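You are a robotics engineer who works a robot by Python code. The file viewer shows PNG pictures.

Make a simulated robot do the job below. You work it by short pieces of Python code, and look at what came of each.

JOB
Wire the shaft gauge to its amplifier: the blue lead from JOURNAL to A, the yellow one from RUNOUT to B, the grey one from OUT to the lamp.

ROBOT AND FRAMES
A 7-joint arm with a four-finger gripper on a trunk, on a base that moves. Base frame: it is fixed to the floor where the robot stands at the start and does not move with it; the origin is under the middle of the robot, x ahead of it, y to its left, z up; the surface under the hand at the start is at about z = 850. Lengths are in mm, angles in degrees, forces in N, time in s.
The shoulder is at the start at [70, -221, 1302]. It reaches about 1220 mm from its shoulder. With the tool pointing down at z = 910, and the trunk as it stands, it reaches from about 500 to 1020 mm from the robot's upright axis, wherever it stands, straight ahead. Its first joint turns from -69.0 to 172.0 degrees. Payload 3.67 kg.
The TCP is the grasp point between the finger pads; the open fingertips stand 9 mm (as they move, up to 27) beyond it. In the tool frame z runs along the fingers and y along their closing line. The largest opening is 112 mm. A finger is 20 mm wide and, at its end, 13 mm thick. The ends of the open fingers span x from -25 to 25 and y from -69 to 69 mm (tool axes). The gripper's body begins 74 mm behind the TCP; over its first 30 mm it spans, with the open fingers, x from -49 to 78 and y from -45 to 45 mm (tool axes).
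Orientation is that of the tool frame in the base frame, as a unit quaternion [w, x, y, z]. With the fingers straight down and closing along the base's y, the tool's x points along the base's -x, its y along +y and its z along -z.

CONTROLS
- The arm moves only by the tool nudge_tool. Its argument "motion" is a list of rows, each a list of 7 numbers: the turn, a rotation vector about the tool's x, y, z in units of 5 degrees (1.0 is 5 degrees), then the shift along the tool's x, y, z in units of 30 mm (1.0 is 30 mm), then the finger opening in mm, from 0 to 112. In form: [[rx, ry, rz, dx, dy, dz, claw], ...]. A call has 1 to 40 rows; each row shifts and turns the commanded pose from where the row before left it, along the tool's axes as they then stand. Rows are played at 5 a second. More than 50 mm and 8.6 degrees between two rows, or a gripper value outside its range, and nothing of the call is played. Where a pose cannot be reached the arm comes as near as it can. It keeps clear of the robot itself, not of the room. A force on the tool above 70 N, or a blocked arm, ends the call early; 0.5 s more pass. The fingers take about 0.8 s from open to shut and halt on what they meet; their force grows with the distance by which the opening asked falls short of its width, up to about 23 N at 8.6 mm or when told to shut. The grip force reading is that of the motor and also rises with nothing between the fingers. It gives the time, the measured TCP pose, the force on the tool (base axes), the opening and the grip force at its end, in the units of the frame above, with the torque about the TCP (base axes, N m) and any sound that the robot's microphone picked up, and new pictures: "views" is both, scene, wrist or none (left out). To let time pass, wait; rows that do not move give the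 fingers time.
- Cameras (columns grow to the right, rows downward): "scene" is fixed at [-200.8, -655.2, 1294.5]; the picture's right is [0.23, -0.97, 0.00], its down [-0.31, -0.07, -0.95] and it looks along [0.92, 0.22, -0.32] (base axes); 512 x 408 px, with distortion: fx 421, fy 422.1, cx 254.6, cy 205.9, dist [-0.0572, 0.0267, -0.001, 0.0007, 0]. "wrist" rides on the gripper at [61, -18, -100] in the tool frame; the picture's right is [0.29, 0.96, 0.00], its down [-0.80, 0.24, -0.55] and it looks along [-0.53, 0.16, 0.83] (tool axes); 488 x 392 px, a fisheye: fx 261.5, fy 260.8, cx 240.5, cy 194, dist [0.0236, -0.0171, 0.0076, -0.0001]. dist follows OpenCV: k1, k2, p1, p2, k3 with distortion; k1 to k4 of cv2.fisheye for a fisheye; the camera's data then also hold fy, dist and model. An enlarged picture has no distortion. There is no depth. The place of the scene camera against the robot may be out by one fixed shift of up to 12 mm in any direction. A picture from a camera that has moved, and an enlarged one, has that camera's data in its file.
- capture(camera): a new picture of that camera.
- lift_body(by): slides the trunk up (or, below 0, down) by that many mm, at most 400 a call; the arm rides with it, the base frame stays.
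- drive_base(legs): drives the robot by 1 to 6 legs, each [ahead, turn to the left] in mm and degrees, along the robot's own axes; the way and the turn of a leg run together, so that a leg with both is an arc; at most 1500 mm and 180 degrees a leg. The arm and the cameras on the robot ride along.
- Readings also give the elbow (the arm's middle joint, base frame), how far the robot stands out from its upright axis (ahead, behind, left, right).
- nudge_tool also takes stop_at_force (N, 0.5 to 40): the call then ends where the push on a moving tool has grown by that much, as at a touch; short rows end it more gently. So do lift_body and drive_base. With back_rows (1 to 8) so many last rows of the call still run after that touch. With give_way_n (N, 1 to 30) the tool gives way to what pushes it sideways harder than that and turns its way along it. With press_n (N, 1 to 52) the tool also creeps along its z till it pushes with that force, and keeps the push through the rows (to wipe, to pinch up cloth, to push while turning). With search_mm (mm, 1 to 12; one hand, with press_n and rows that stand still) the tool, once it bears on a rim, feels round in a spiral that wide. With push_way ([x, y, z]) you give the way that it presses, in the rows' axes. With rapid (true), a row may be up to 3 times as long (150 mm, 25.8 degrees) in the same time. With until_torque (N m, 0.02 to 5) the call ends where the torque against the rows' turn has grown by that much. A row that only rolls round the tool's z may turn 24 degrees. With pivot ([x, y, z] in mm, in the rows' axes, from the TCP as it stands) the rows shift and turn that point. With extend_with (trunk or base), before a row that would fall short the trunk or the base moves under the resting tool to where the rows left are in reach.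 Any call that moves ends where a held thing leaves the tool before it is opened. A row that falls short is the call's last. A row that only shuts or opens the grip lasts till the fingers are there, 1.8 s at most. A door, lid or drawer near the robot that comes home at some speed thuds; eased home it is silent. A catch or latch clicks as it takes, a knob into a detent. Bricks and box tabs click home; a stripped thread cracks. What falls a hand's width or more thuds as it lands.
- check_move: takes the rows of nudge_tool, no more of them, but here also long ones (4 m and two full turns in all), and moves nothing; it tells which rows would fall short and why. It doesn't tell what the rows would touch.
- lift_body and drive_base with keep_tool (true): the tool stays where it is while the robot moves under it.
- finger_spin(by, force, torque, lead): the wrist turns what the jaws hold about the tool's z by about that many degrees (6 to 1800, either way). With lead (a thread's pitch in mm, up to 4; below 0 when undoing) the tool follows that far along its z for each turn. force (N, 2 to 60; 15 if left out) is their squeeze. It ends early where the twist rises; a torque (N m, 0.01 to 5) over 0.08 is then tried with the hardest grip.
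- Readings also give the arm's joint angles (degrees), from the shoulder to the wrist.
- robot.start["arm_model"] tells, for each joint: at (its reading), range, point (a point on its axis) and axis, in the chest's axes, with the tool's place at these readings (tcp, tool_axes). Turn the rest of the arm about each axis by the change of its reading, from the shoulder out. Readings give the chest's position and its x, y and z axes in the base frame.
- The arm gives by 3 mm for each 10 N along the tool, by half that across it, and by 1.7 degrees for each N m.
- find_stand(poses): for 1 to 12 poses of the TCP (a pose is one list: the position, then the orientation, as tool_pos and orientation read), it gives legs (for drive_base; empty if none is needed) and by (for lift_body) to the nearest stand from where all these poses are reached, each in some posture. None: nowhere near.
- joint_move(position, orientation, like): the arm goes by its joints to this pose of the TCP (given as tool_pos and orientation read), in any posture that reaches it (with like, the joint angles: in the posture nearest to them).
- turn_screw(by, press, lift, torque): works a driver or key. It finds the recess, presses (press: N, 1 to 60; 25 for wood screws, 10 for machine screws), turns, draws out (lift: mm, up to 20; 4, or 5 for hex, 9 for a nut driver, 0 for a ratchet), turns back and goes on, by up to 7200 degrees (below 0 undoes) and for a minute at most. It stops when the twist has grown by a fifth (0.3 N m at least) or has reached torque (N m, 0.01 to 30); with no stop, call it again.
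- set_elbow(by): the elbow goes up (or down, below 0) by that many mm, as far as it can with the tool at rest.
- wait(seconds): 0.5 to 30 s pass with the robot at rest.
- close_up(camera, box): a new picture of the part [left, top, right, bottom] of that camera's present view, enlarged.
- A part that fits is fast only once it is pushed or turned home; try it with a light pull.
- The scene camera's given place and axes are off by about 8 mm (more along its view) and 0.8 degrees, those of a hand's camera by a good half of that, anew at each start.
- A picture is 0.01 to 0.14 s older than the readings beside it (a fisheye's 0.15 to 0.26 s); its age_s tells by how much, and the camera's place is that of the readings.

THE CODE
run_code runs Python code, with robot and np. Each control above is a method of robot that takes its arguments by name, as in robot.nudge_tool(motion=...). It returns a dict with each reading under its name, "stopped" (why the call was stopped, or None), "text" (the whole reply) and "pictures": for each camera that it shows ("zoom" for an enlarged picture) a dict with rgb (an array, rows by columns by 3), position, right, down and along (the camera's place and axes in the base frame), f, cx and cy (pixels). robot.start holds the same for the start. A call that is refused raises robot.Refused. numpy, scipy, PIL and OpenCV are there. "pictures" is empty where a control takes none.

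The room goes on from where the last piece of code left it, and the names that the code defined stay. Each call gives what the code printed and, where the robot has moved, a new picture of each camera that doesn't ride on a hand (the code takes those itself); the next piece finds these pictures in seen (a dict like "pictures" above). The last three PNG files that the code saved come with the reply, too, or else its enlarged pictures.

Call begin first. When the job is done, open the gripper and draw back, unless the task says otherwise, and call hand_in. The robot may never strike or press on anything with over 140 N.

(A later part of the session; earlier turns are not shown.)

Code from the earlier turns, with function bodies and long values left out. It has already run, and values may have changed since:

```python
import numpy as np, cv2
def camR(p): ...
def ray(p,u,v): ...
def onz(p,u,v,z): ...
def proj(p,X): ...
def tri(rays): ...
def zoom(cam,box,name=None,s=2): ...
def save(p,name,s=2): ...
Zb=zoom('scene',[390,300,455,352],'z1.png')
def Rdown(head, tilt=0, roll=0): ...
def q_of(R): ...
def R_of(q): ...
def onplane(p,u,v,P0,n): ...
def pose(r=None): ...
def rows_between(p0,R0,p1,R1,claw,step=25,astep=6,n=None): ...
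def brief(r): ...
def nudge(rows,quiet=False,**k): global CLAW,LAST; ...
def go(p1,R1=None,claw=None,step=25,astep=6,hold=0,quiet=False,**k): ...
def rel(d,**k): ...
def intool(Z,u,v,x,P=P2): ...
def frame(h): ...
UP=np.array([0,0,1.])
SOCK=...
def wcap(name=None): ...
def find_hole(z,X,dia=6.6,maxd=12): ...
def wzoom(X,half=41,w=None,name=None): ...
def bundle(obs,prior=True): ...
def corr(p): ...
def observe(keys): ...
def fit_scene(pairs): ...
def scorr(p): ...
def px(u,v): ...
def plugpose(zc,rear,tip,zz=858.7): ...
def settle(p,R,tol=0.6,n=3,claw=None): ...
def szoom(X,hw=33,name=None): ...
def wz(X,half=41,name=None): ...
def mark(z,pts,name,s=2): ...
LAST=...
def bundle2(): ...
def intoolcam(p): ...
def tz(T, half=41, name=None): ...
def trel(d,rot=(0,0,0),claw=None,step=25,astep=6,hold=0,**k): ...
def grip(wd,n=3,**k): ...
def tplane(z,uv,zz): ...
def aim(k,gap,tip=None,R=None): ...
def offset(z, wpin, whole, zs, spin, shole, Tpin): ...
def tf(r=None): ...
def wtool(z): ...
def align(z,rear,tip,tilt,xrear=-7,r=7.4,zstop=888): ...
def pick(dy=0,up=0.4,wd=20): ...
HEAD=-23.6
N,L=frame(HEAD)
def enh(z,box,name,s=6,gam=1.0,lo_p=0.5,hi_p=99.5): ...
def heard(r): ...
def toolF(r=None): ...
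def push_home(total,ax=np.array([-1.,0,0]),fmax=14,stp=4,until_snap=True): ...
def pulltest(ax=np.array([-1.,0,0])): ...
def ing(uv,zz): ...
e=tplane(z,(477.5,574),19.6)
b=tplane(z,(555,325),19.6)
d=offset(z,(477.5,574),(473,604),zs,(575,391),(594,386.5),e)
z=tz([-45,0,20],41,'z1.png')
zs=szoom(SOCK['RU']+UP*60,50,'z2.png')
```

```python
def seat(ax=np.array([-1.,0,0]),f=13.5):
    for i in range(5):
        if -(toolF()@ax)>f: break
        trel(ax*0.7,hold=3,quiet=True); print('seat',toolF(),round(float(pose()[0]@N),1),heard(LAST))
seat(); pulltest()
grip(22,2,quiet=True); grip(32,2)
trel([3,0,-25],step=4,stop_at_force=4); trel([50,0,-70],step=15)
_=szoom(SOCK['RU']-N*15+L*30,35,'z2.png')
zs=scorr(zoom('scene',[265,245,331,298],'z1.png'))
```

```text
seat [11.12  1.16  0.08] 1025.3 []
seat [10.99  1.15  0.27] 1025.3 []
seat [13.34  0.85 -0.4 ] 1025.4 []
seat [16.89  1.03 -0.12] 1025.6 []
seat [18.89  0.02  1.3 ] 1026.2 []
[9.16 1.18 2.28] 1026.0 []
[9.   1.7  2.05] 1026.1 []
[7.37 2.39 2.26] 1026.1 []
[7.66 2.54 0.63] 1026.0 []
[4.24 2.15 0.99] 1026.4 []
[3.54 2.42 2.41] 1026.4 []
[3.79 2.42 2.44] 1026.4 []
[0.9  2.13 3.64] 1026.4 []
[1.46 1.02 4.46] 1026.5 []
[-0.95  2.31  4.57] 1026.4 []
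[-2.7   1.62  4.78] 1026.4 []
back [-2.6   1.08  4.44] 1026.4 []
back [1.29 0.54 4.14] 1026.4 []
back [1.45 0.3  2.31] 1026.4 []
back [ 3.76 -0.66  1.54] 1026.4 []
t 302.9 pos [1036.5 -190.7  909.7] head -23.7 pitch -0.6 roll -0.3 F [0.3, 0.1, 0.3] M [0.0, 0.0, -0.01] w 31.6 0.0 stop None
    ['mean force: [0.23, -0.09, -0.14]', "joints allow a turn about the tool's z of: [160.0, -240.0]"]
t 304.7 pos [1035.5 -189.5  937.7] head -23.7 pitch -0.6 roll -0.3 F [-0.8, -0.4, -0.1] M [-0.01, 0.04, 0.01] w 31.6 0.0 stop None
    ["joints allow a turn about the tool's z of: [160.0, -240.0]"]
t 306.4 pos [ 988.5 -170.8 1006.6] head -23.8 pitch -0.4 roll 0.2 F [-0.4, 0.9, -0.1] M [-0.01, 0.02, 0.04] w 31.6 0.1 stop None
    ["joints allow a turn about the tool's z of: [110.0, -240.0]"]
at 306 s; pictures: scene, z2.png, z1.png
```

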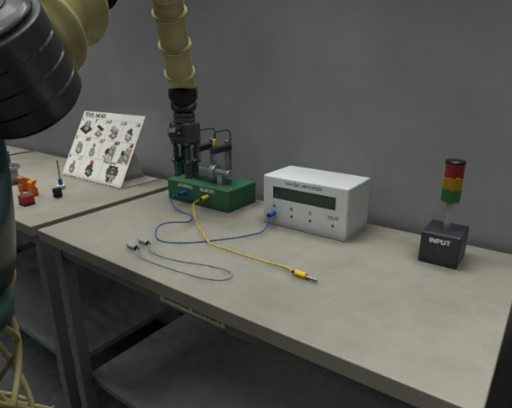

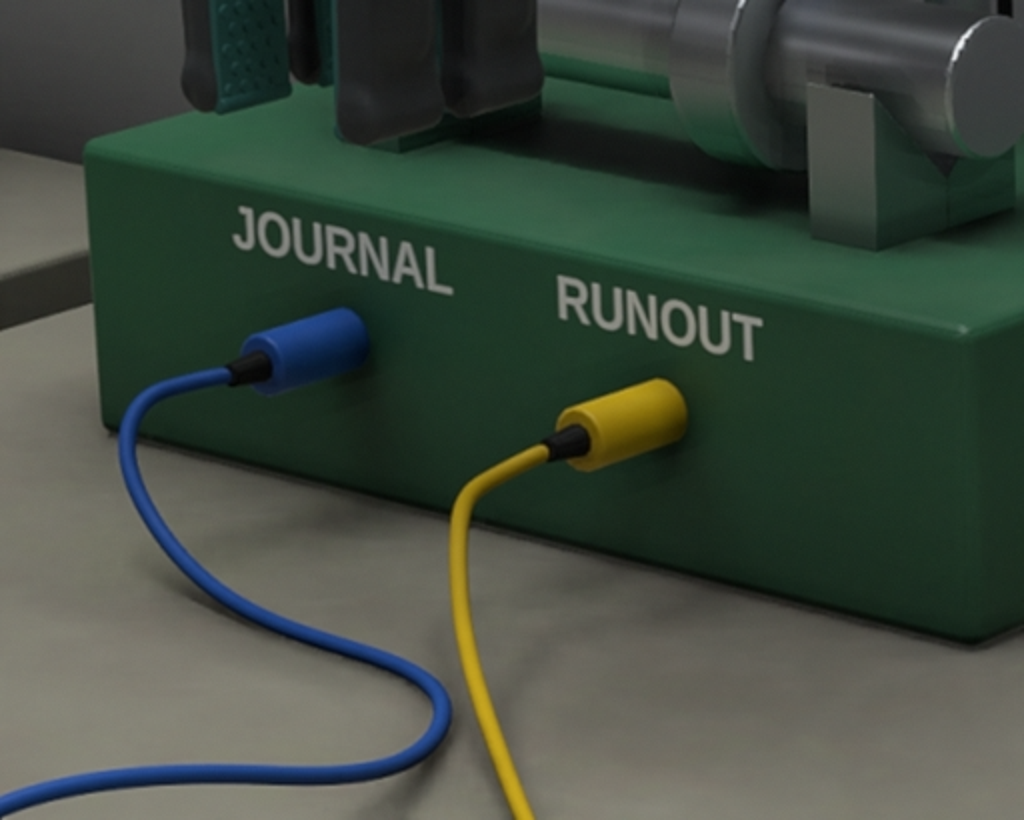

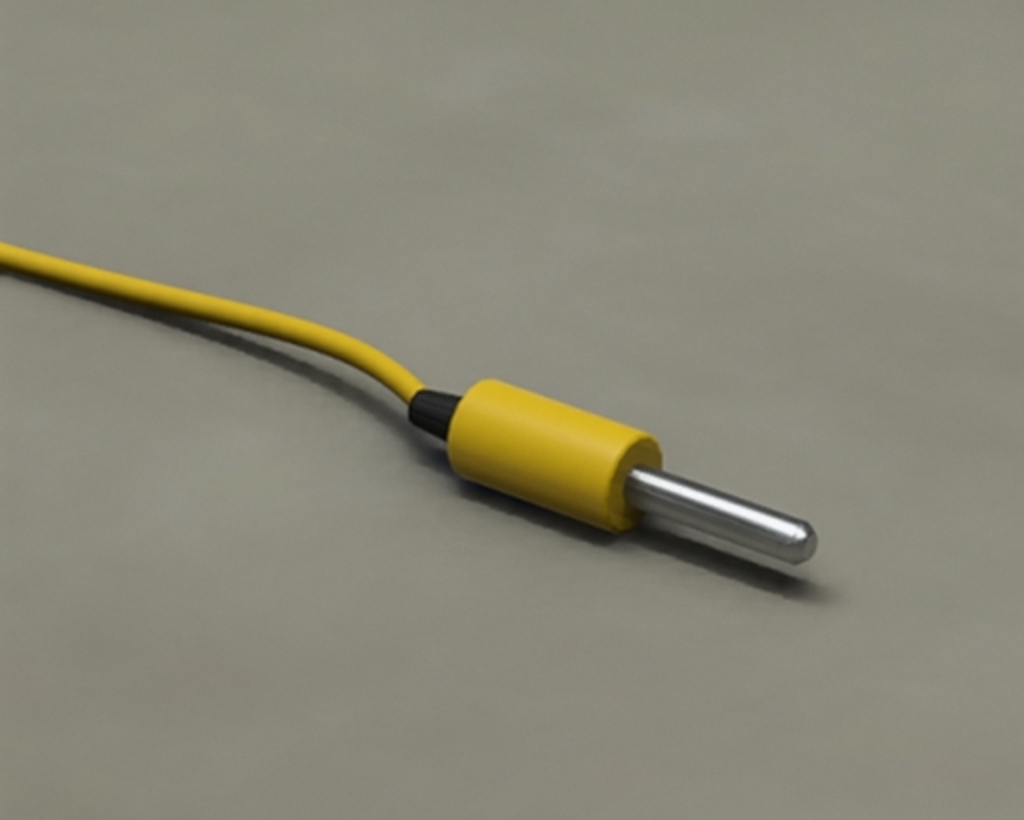

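```python
a,h=plugpose(zs,(468,428),(803,540),858.1)
dirv=frame(h)[0]; g=a-dirv*9; g[2]=917
go([820,-330,1020],Rdown(-60),step=30,quiet=True)
go(g+[0,0,50],Rdown(h),step=25,quiet=True)
go(g,Rdown(h),claw=34,step=15,hold=3)
z=tz([-15,0,55],75,'z1.png')
```

```text
rear [ 659.4  -551.25  858.1 ] tip [ 635.51 -601.88  858.1 ] len 55.98324458140023 head -115.26426188986639
t 312.7 pos [ 663.2 -544.   917.4] head -115.2 pitch 0.0 roll -0.2 F [0.2, -0.5, -0.4] M [0.01, -0.02, -0.01] w 33.7 0.0 stop None
    ['mean force: [0.08, 0.25, -0.23]', "joints allow a turn about the tool's z of: [150.0, -320.0]"]
at 313 s; pictures: scene, z1.png
```

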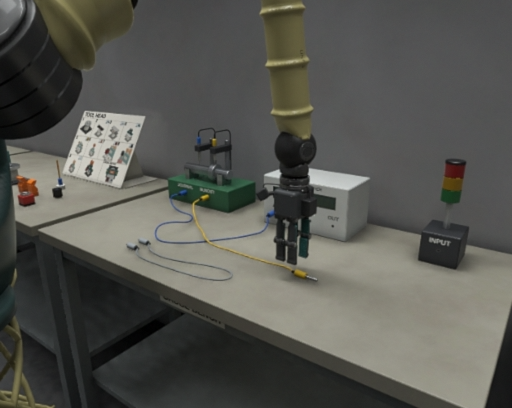

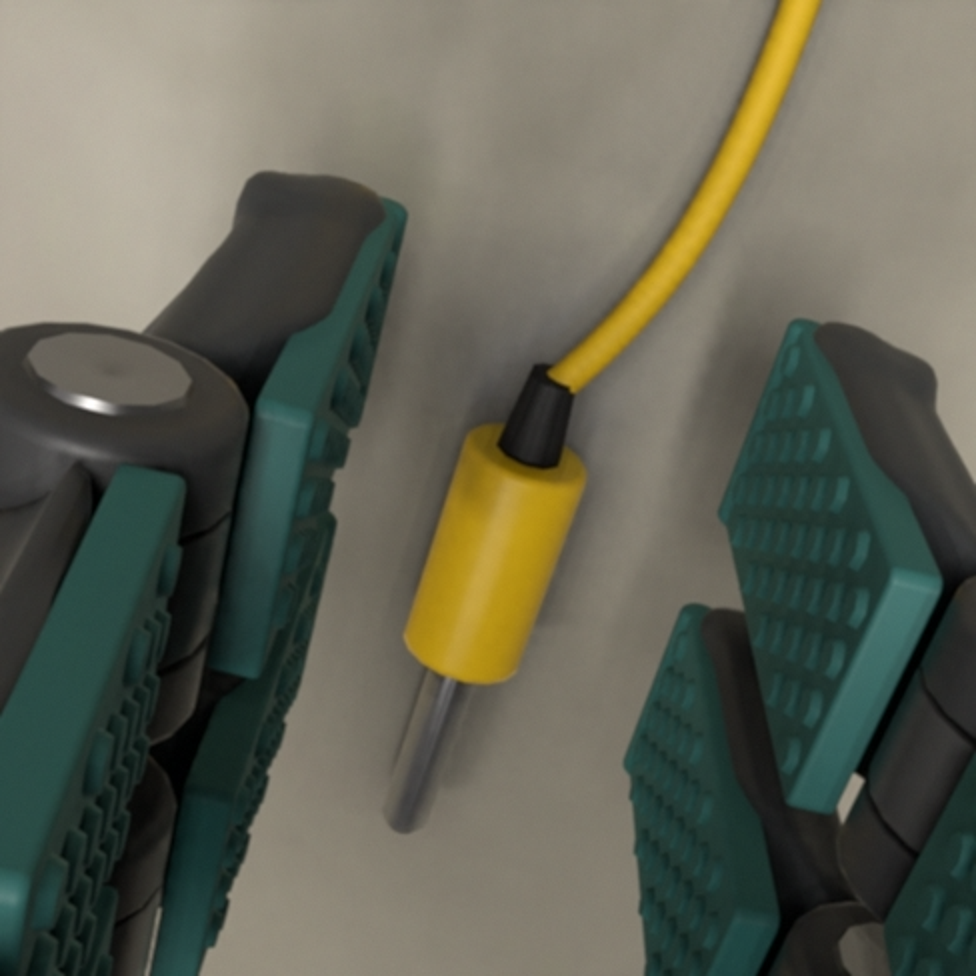

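```python
align(z,(525,458),(404,816),0,xrear=-8,r=7.6,zstop=886)
z=tz([-20,0,30],70,'z1.png')
pick(0,up=0.3)
trel([2,0,-10],step=3,quiet=True); trel([10,0,-5],step=5,hold=6)
z=tz([-30,0,20],50,'z2.png'); p,R=pose(); zs=szoom(p+R@np.array([-20,0,15]),33,'z3.png')
```

```text
rear [ 660.31 -552.82  858.  ] tip [ 635.51 -601.16  858.  ] len 54.333456170196825 head -117.16417181487853
grasp TCP [ 663.97 -545.7   877.4 ]
t 314.2 pos [ 664.5 -545.   884.7] head -117.2 pitch 0.3 roll -0.2 F [0.7, 0.1, -0.6] M [-0.02, -0.02, -0.01] w 33.7 0.0 stop None
    ['mean force: [0.04, 0.17, -0.31]', "joints allow a turn about the tool's z of: [150.0, -330.0]"]
t 316.7 pos [ 664.4 -543.9  877.3] head -117.2 pitch 0.4 roll -0.1 F [-0.9, -0.7, 0.7] M [0.0, -0.05, -0.05] w 34.0 0.1 stop stopped in row 10: the force on the tool changed by as much as was asked; the commanded pose now lies on the row's line, as far along as the tool got
    ["joints allow a turn about the tool's z of: [160.0, -330.0]", "stopped in row 10: the force on the tool changed by as much as was asked; the commanded pose now lies on the row's line, as far along as the tool got"]
t 319.3 pos [ 665.2 -543.8  879.1] head -117.2 pitch 0.3 roll -0.2 F [0.3, -0.3, 0.8] M [0.03, 0.02, -0.03] w 15.1 22.7 stop None
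    ['mean force: [0.05, -0.25, 0.65]', "joints allow a turn about the tool's z of: [160.0, -330.0]"]
t 322.4 pos [ 669.2 -534.7  893.4] head -117.2 pitch 0.3 roll -0.3 F [-0.1, -0.4, -0.5] M [-0.02, -0.01, 0.02] w 15.1 22.8 stop None
    ['mean force: [-0.02, 0.0, -0.05]', "joints allow a turn about the tool's z of: [150.0, -330.0]"]
at 322 s; pictures: scene, z1.png, z2.png, z3.png
```

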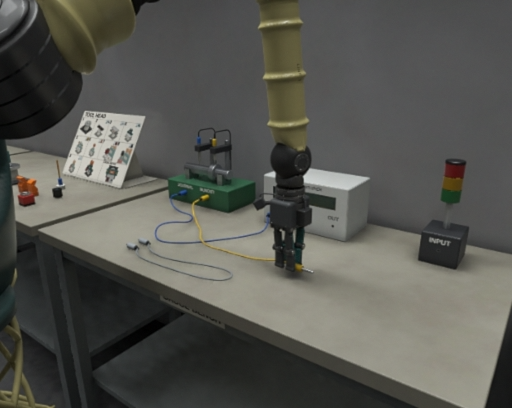

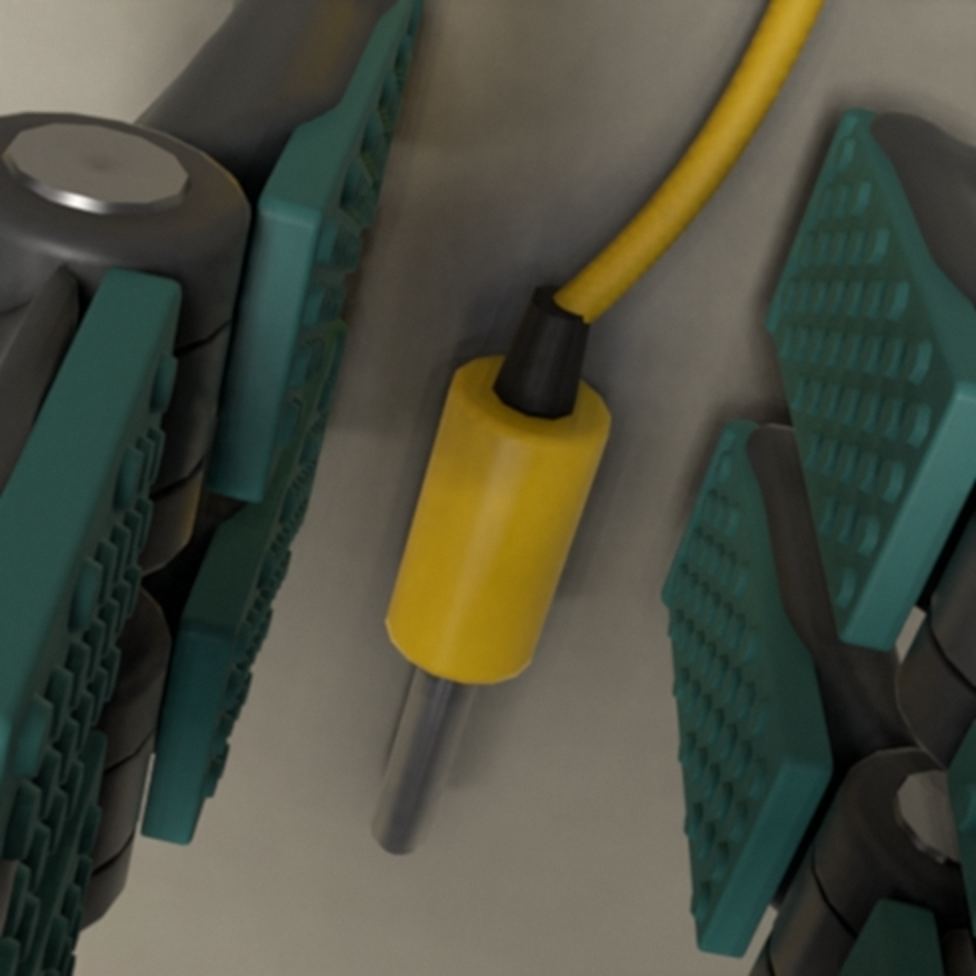

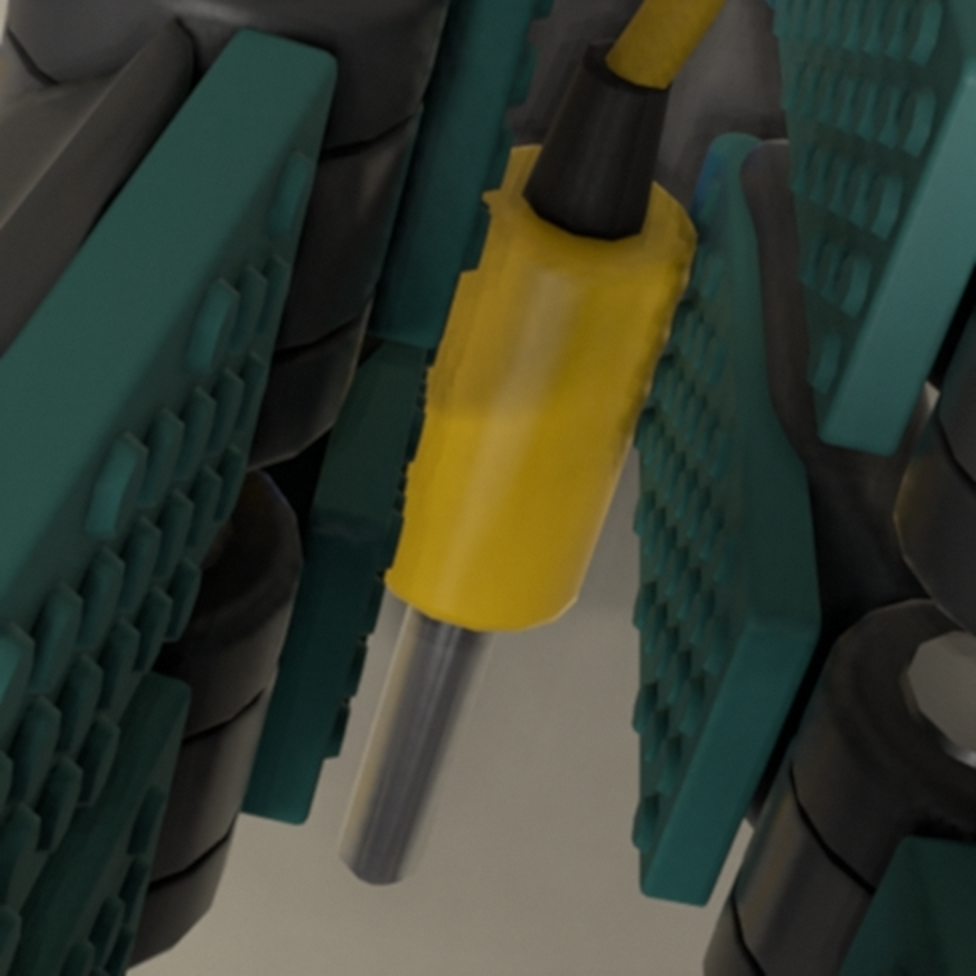

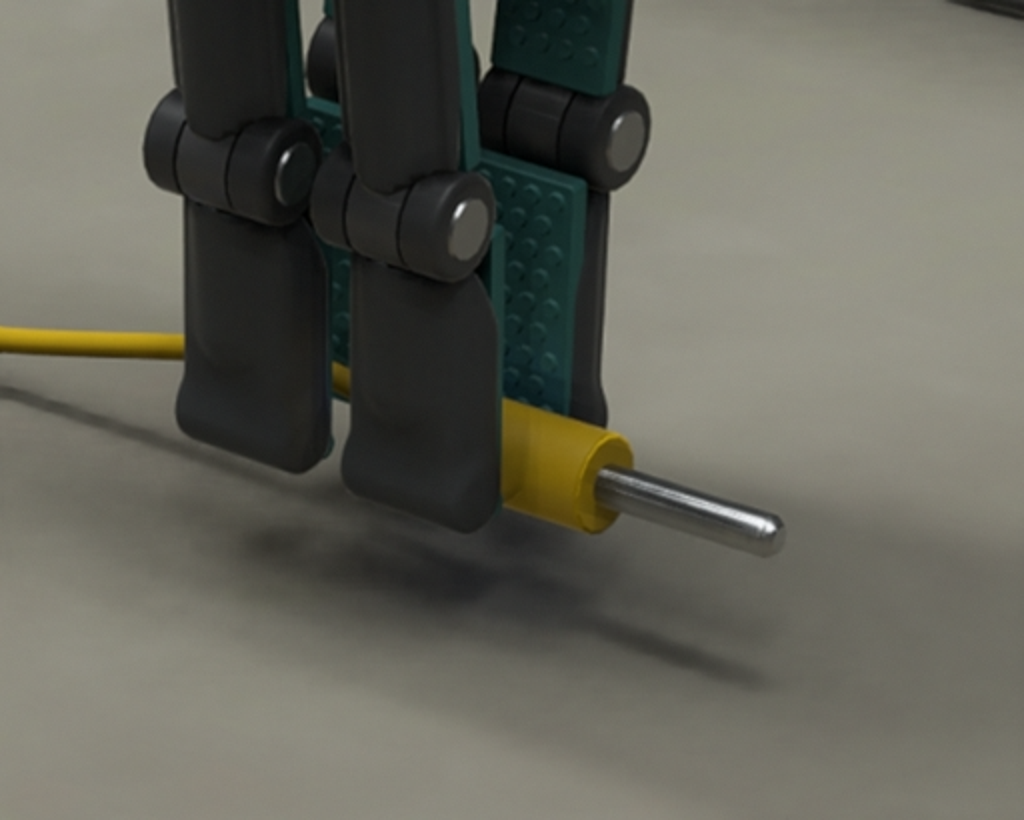

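```python
p,R=pose(); zs=szoom(p+R@np.array([-45,0,19]),14)
enh(zs,[60,200,960,640],'z1.png',2,lo_p=1,hi_p=99.5)
z=tz([-52,0,20],30); enh(z,[200,60,800,900],'z2.png',2,lo_p=5,hi_p=99)
```

```text
at 322 s; pictures: z1.png, z2.png
```

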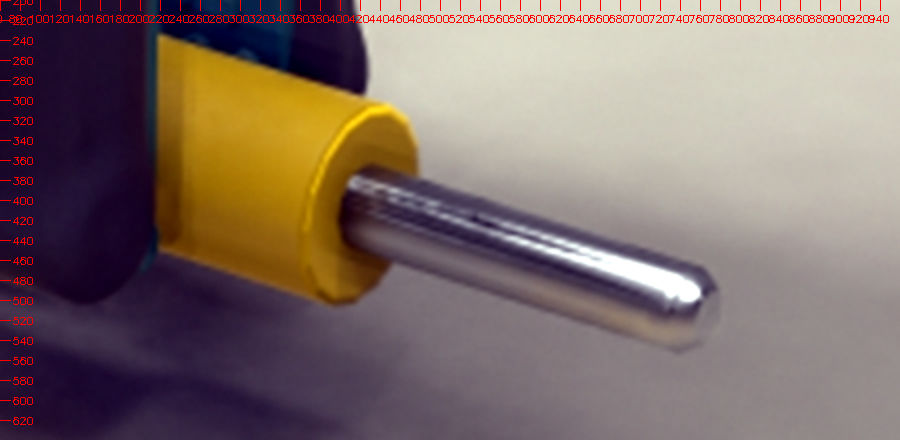

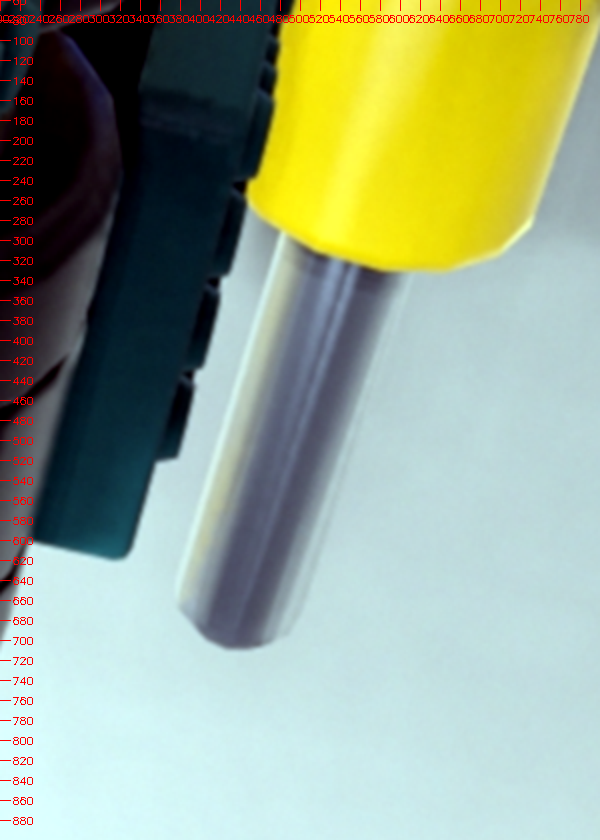

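```python
def pin_dir(z,wa,wb,zs,sa,sb):
    p,R=pose()
    n1=np.cross(ray(z,*px(*wa))[1],ray(z,*px(*wb))[1]); n2=R.T@np.cross(ray(zs,*px(*sa))[1],ray(zs,*px(*sb))[1])
    d=np.cross(n1,n2); d/=np.linalg.norm(d); d*=-np.sign(d[0])
    print('dir',np.round(d,4),'yaw',np.degrees(np.arctan2(d[1],-d[0])),'pitch up',np.degrees(np.arcsin(-d[2]))); return d
PD=pin_dir(z,(547,312),(434,669),zs,(450,416),(742.5,505))
print(tplane(z,(434,669),19.6),tplane(z,(547,312),19.6))
# check: plug lying flat at the start (heading -113.7)
n=np.cross(ray(scorr(Zb),*px(520,523))[1],ray(scorr(Zb),*px(755,601))[1]); d=np.cross(n,frame(-113.7)[1]); d/=np.linalg.norm(d); print(np.degrees(np.arcsin(d[2]))*np.sign(d@frame(-113.7)[0]))
for uv in [(437,407),(743,505)]: print(R.T@(onplane(zs,*px(*uv),p,R[:,1])-p))
for uv in [(215,440)]: print(R.T@(onplane(zs,*px(*uv),p-R[:,1]*7.5,R[:,1])-p))
```

```text
dir [-1.   -0.01 -0.04] yaw -0.7323311121517029 pitch up 2.2391611231458555
[-64.63  -0.92  19.6 ] [-41.27  -0.73  19.6 ]
0.793692387760456
[-37.57   0.    20.35]
[-63.43   0.    19.91]
[-23.49  -7.5   24.55]
at 322 s; pictures: none, as the robot has not moved
```

```python
e=np.array([-64.6,-0.9,19.4]); TIP=e+np.array([-2,0,2.3])
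RB=Rdown(HEAD+0.4,-1)
go([720,-500,935],Rdown(-90),step=10,quiet=True)
go(SOCK['B']-N*140+UP*45,RB,step=10)
go(*aim('B',25,R=RB),step=8,quiet=True,hold=2)
go(*aim('B',8,R=RB),step=4,hold=3,stop_at_force=4)
z=tz([-55,0,20],41); zs=szoom(SOCK['B']-N*15,20); save(zs,'z3.png')
enh(zs,[440,320,660,500],'z1.png',8,lo_p=25); enh(z,[340,460,600,750],'z2.png',6,lo_p=18)
```

```text
t 327.2 pos [ 812.1 -448.8  932.2] head -23.0 pitch -1.0 roll -0.2 F [-0.4, -0.3, -0.6] M [0.01, 0.0, 0.03] w 15.1 22.8 stop None
    ["joints allow a turn about the tool's z of: [220.0, -230.0]"]
t 330.9 pos [ 872.3 -473.5  912.3] head -23.1 pitch -1.0 roll -0.1 F [0.6, -0.4, -0.9] M [-0.02, 0.01, 0.0] w 15.1 23.0 stop None
    ['mean force: [-0.26, -0.02, -0.24]', "joints allow a turn about the tool's z of: [210.0, -230.0]"]
at 331 s; pictures: scene, z3.png, z1.png, z2.png
```

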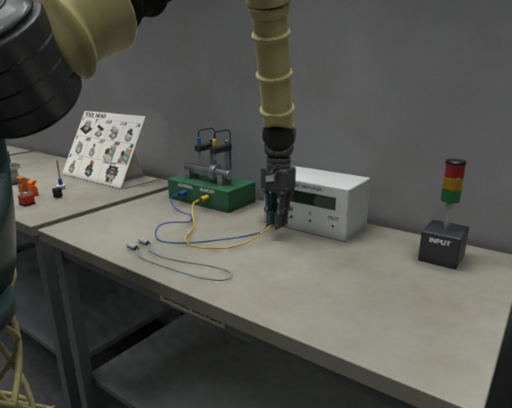

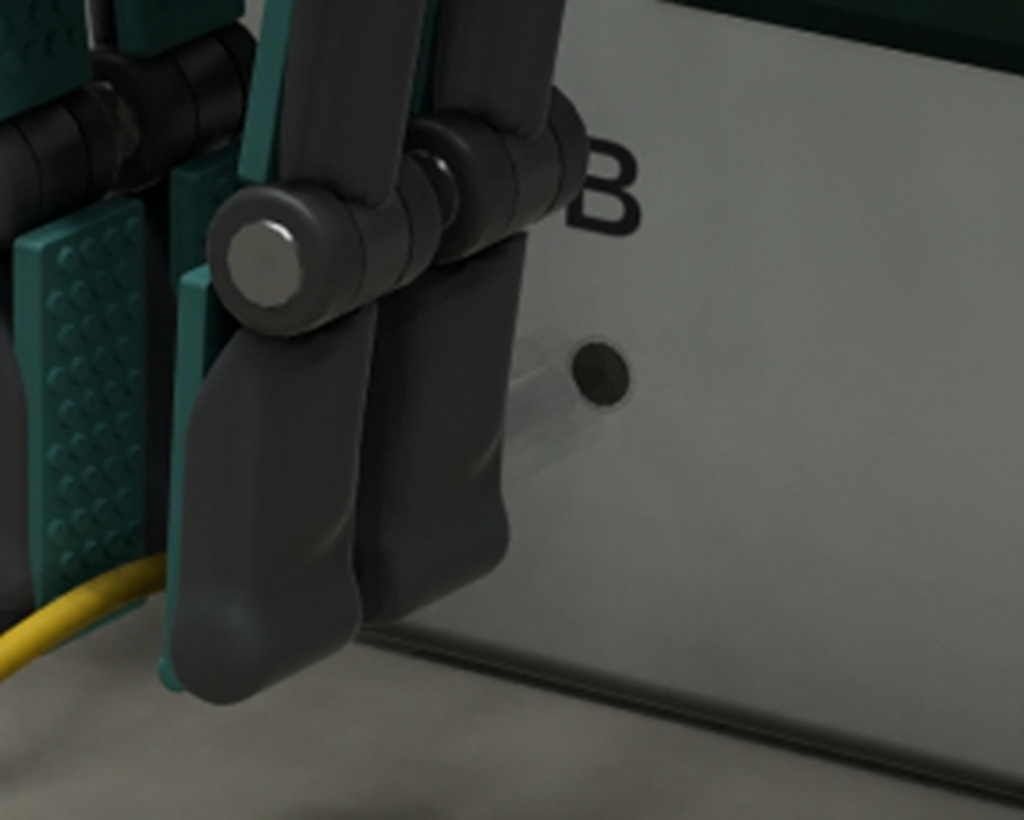

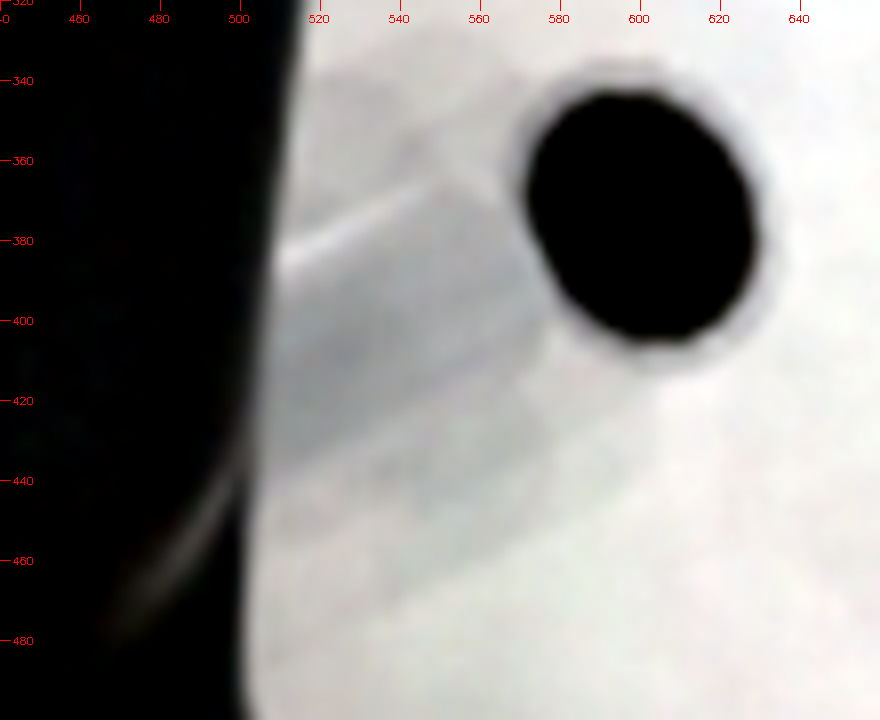

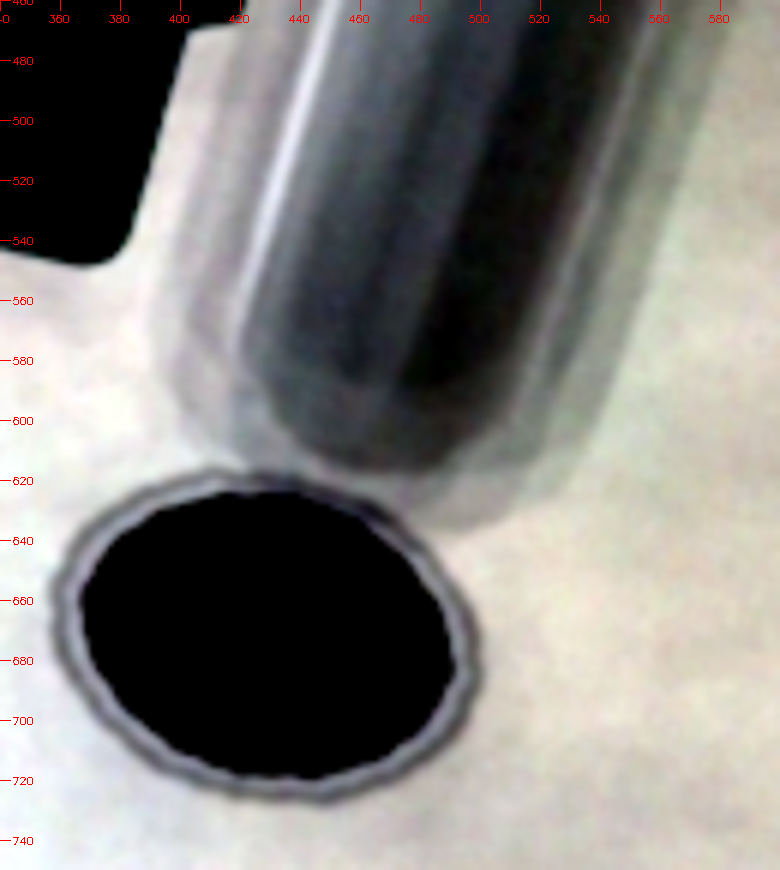

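```python
d=offset(z,(464.5,585),(429,671),zs,(556,388),(600,374),e)
AX=pose()[1].T@N; print(AX)
dd=d-AX*(d@AX)
trel(dd+AX*2.5,hold=3)
z=tz([-55,0,20],41); zs=szoom(SOCK['B']-N*15,20)
enh(zs,[500,320,660,460],'z1.png',8,lo_p=18); enh(z,[340,460,600,750],'z2.png',6,lo_p=14)
```

```text
offset [-8.68 -0.51  0.64] res [-0.05  0.04 -0.05  0.03]
[-1.   -0.01 -0.02]
t 331.8 pos [ 875.3 -474.4  910.1] head -23.1 pitch -1.0 roll -0.1 F [0.3, -0.1, -0.4] M [0.01, 0.03, 0.03] w 15.1 22.5 stop None
    ['mean force: [-0.11, -0.46, -0.34]', "joints allow a turn about the tool's z of: [210.0, -230.0]"]
at 332 s; pictures: scene, z1.png, z2.png
```

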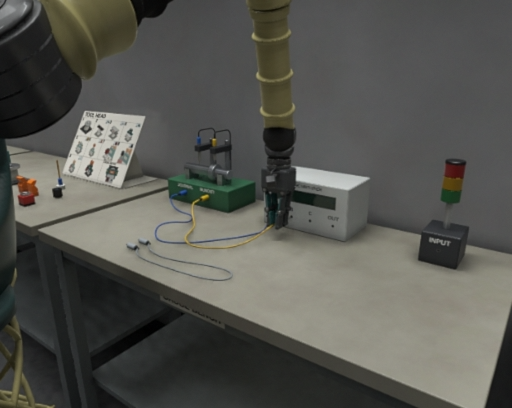

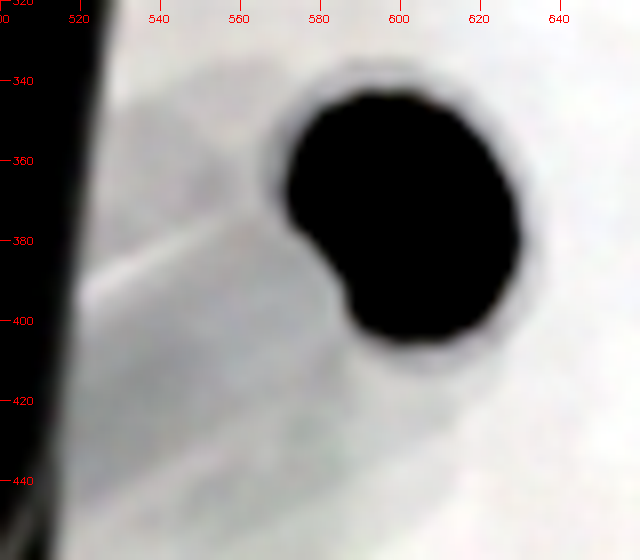

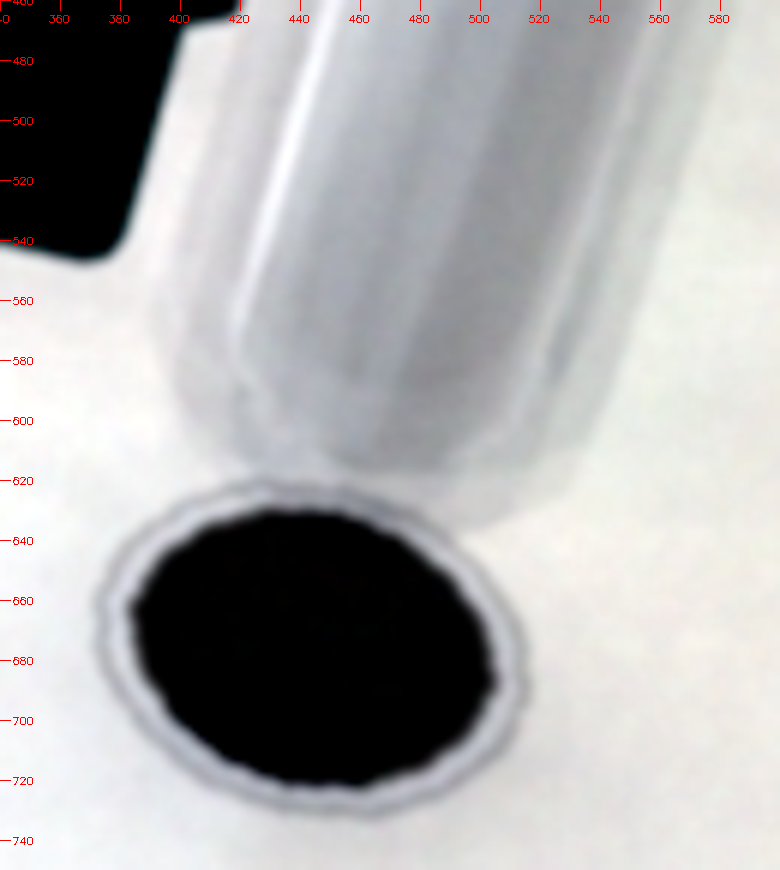

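```python
d=offset(z,(464.5,585),(444.5,675.5),zs,(567,396),(600,374),e)
dd=d-AX*(d@AX); print(dd)
trel(dd+AX*1.5,hold=3)
z=tz([-55,0,20],41); zs=szoom(SOCK['B']-N*15,20)
enh(zs,[500,320,660,460],'z1.png',8,lo_p=18); enh(z,[340,460,600,750],'z2.png',6,lo_p=14)
```

```text
offset [-7.67  0.36 -0.39] res [-0.06  0.05 -0.06  0.04]
[ 0.    0.43 -0.26]
t 332.7 pos [ 877.1 -475.5  910.2] head -23.1 pitch -1.1 roll -0.1 F [0.2, -0.3, 0.3] M [0.02, 0.0, -0.04] w 15.1 22.7 stop None
    ['mean force: [-0.17, 0.18, -0.11]', "joints allow a turn about the tool's z of: [210.0, -230.0]"]
at 333 s; pictures: scene, z1.png, z2.png
```

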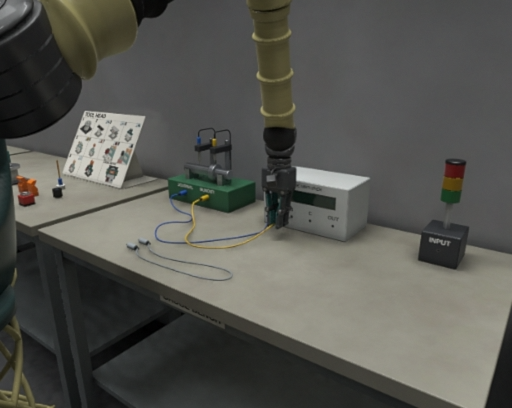

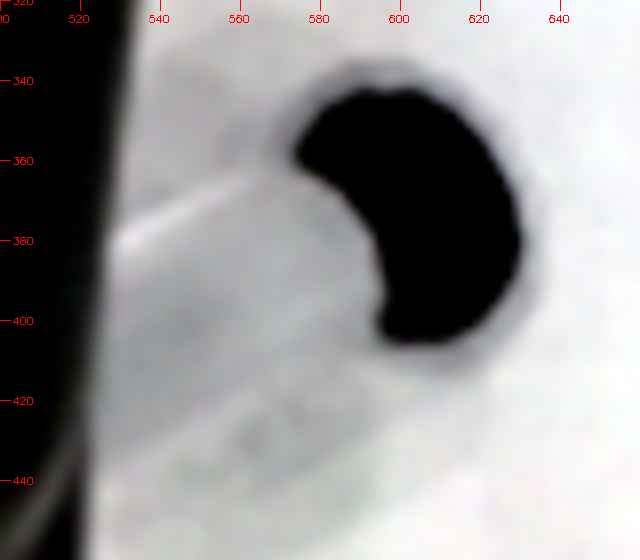

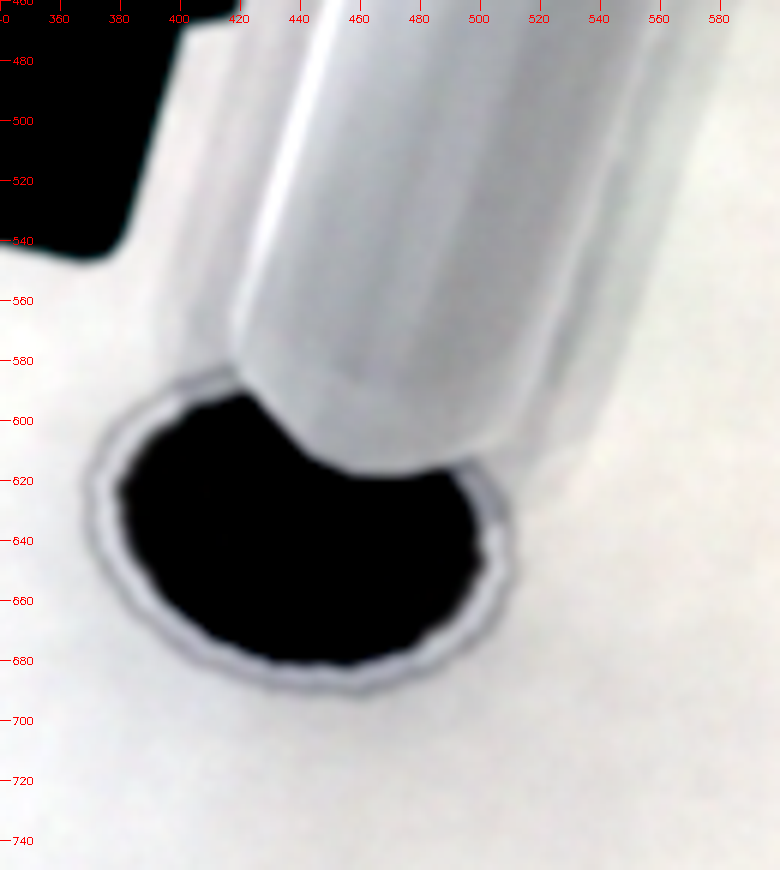

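```python
d=offset(z,(464.5,585),(440.5,635),zs,(575,384),(600,374),e)
dd=d-AX*(d@AX); print(dd)
trel(dd*0.6,hold=1,quiet=True)
trel(AX*11,step=1,stop_at_force=5,hold=3); tf()
if not LAST['stopped']: push_home(7,ax=AX,fmax=9,stp=3.5)
z=tz([-55,0,20],41,'z1.png'); zs=szoom(SOCK['B']+UP*55,45,'z2.png')
```

```text
offset [-4.56 -0.52 -0.05] res [-0.01  0.01 -0.01  0.01]
[ 0.   -0.48  0.04]
t 336.4 pos [ 886.9 -480.1  910.2] head -23.5 pitch -1.3 roll 0.2 F [0.1, 0.8, 1.4] M [-0.01, -0.04, 0.0] w 15.1 22.4 stop None
    ['mean force: [-0.01, -0.08, 0.68]', "joints allow a turn about the tool's z of: [210.0, -230.0]"]
   tool F [-0.01 -0.08 -0.68] tool M [-0.01 -0.04 -0.  ]
3.5 pos [ 888.2 -480.7  911.9] n 1006.4 F [0.82 0.96 0.23] M [-0.03  0.06 -0.07] []
7.0 pos [ 890.1 -482.2  910.8] n 1008.7 F [ 4.15  1.18 -0.83] M [-0.04  0.02 -0.06] []
at 340 s; pictures: scene, z1.png, z2.png
```

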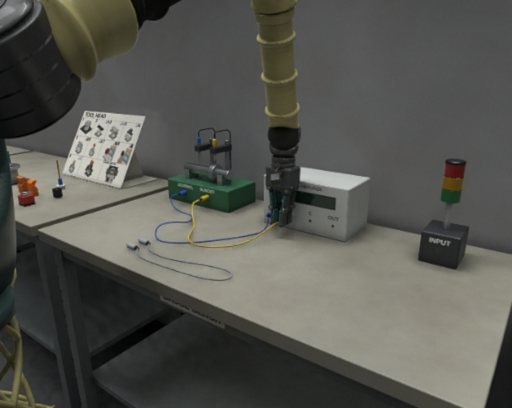

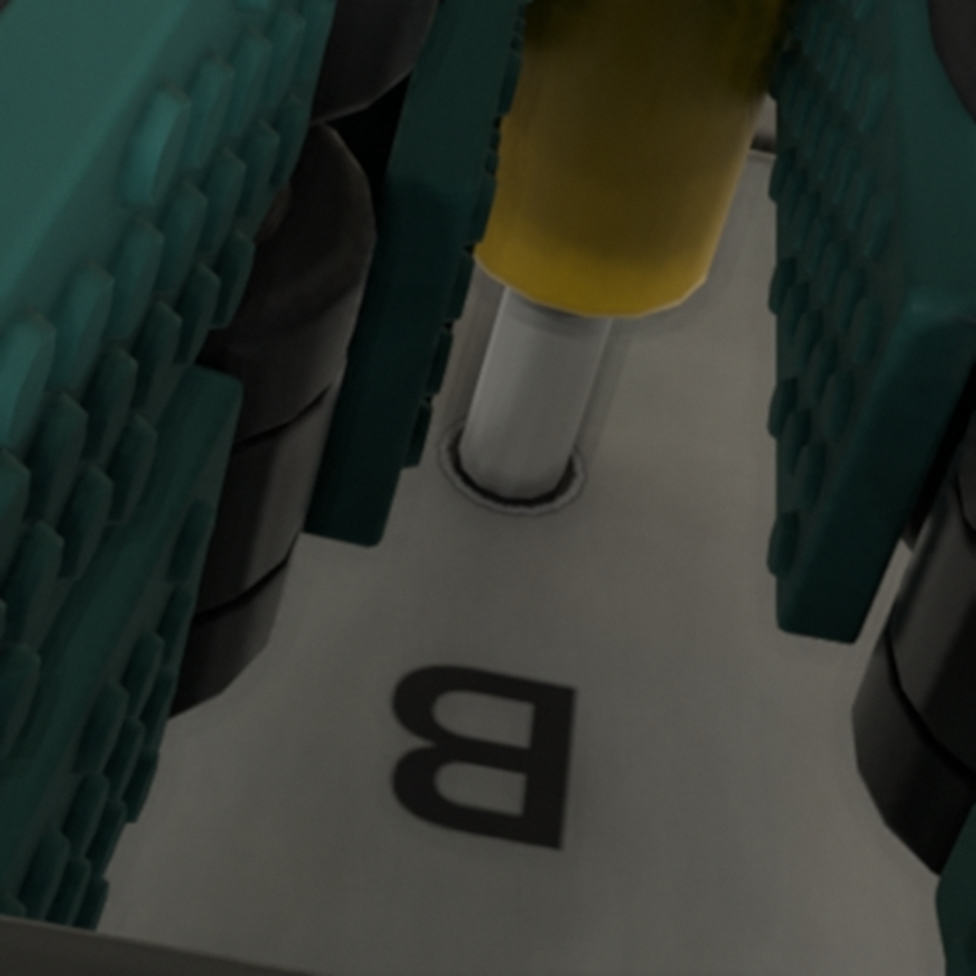

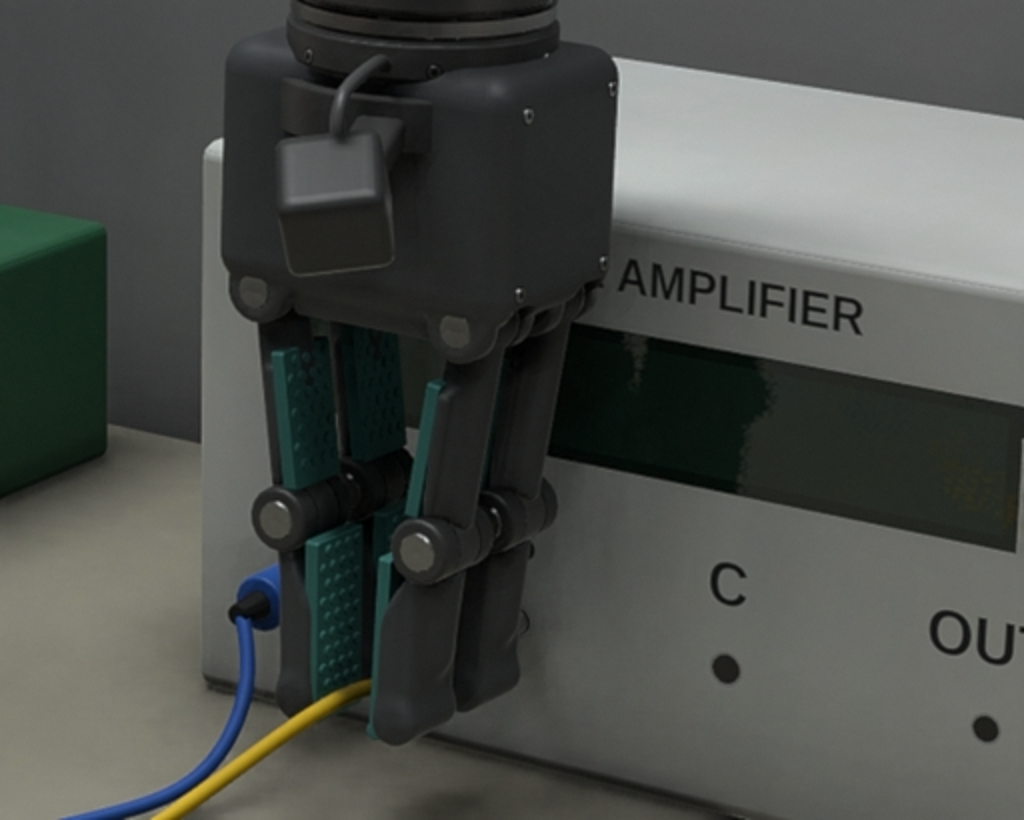

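```python
print(tplane(z,(512,465),19.6))
push_home(3,ax=AX,fmax=9,stp=1.5)
z=tz([-55,0,20],41,'z1.png')
for i in range(8):
    if toolF()[0]<1.2: break
    trel(-AX*0.5,hold=3,quiet=True); print(toolF(),round(float(pose()[0]@N),1))
z=tz([-55,0,20],41,'z2.png')
```

```text
[-54.07  -0.32  19.6 ]
1.5 pos [ 893.6 -482.4  911. ] n 1012.0 F [ 2.79  0.4  -0.49] M [ 0.01 -0.    0.01] []
3.0 pos [ 894.5 -483.8  910.5] n 1013.4 F [ 1.98 -0.64 -0.38] M [-0.    0.04  0.02] []
[ 1.54 -0.81 -0.25] 1013.3
[ 0.25 -0.69  0.03] 1013.2
at 344 s; pictures: scene, z1.png, z2.png
```

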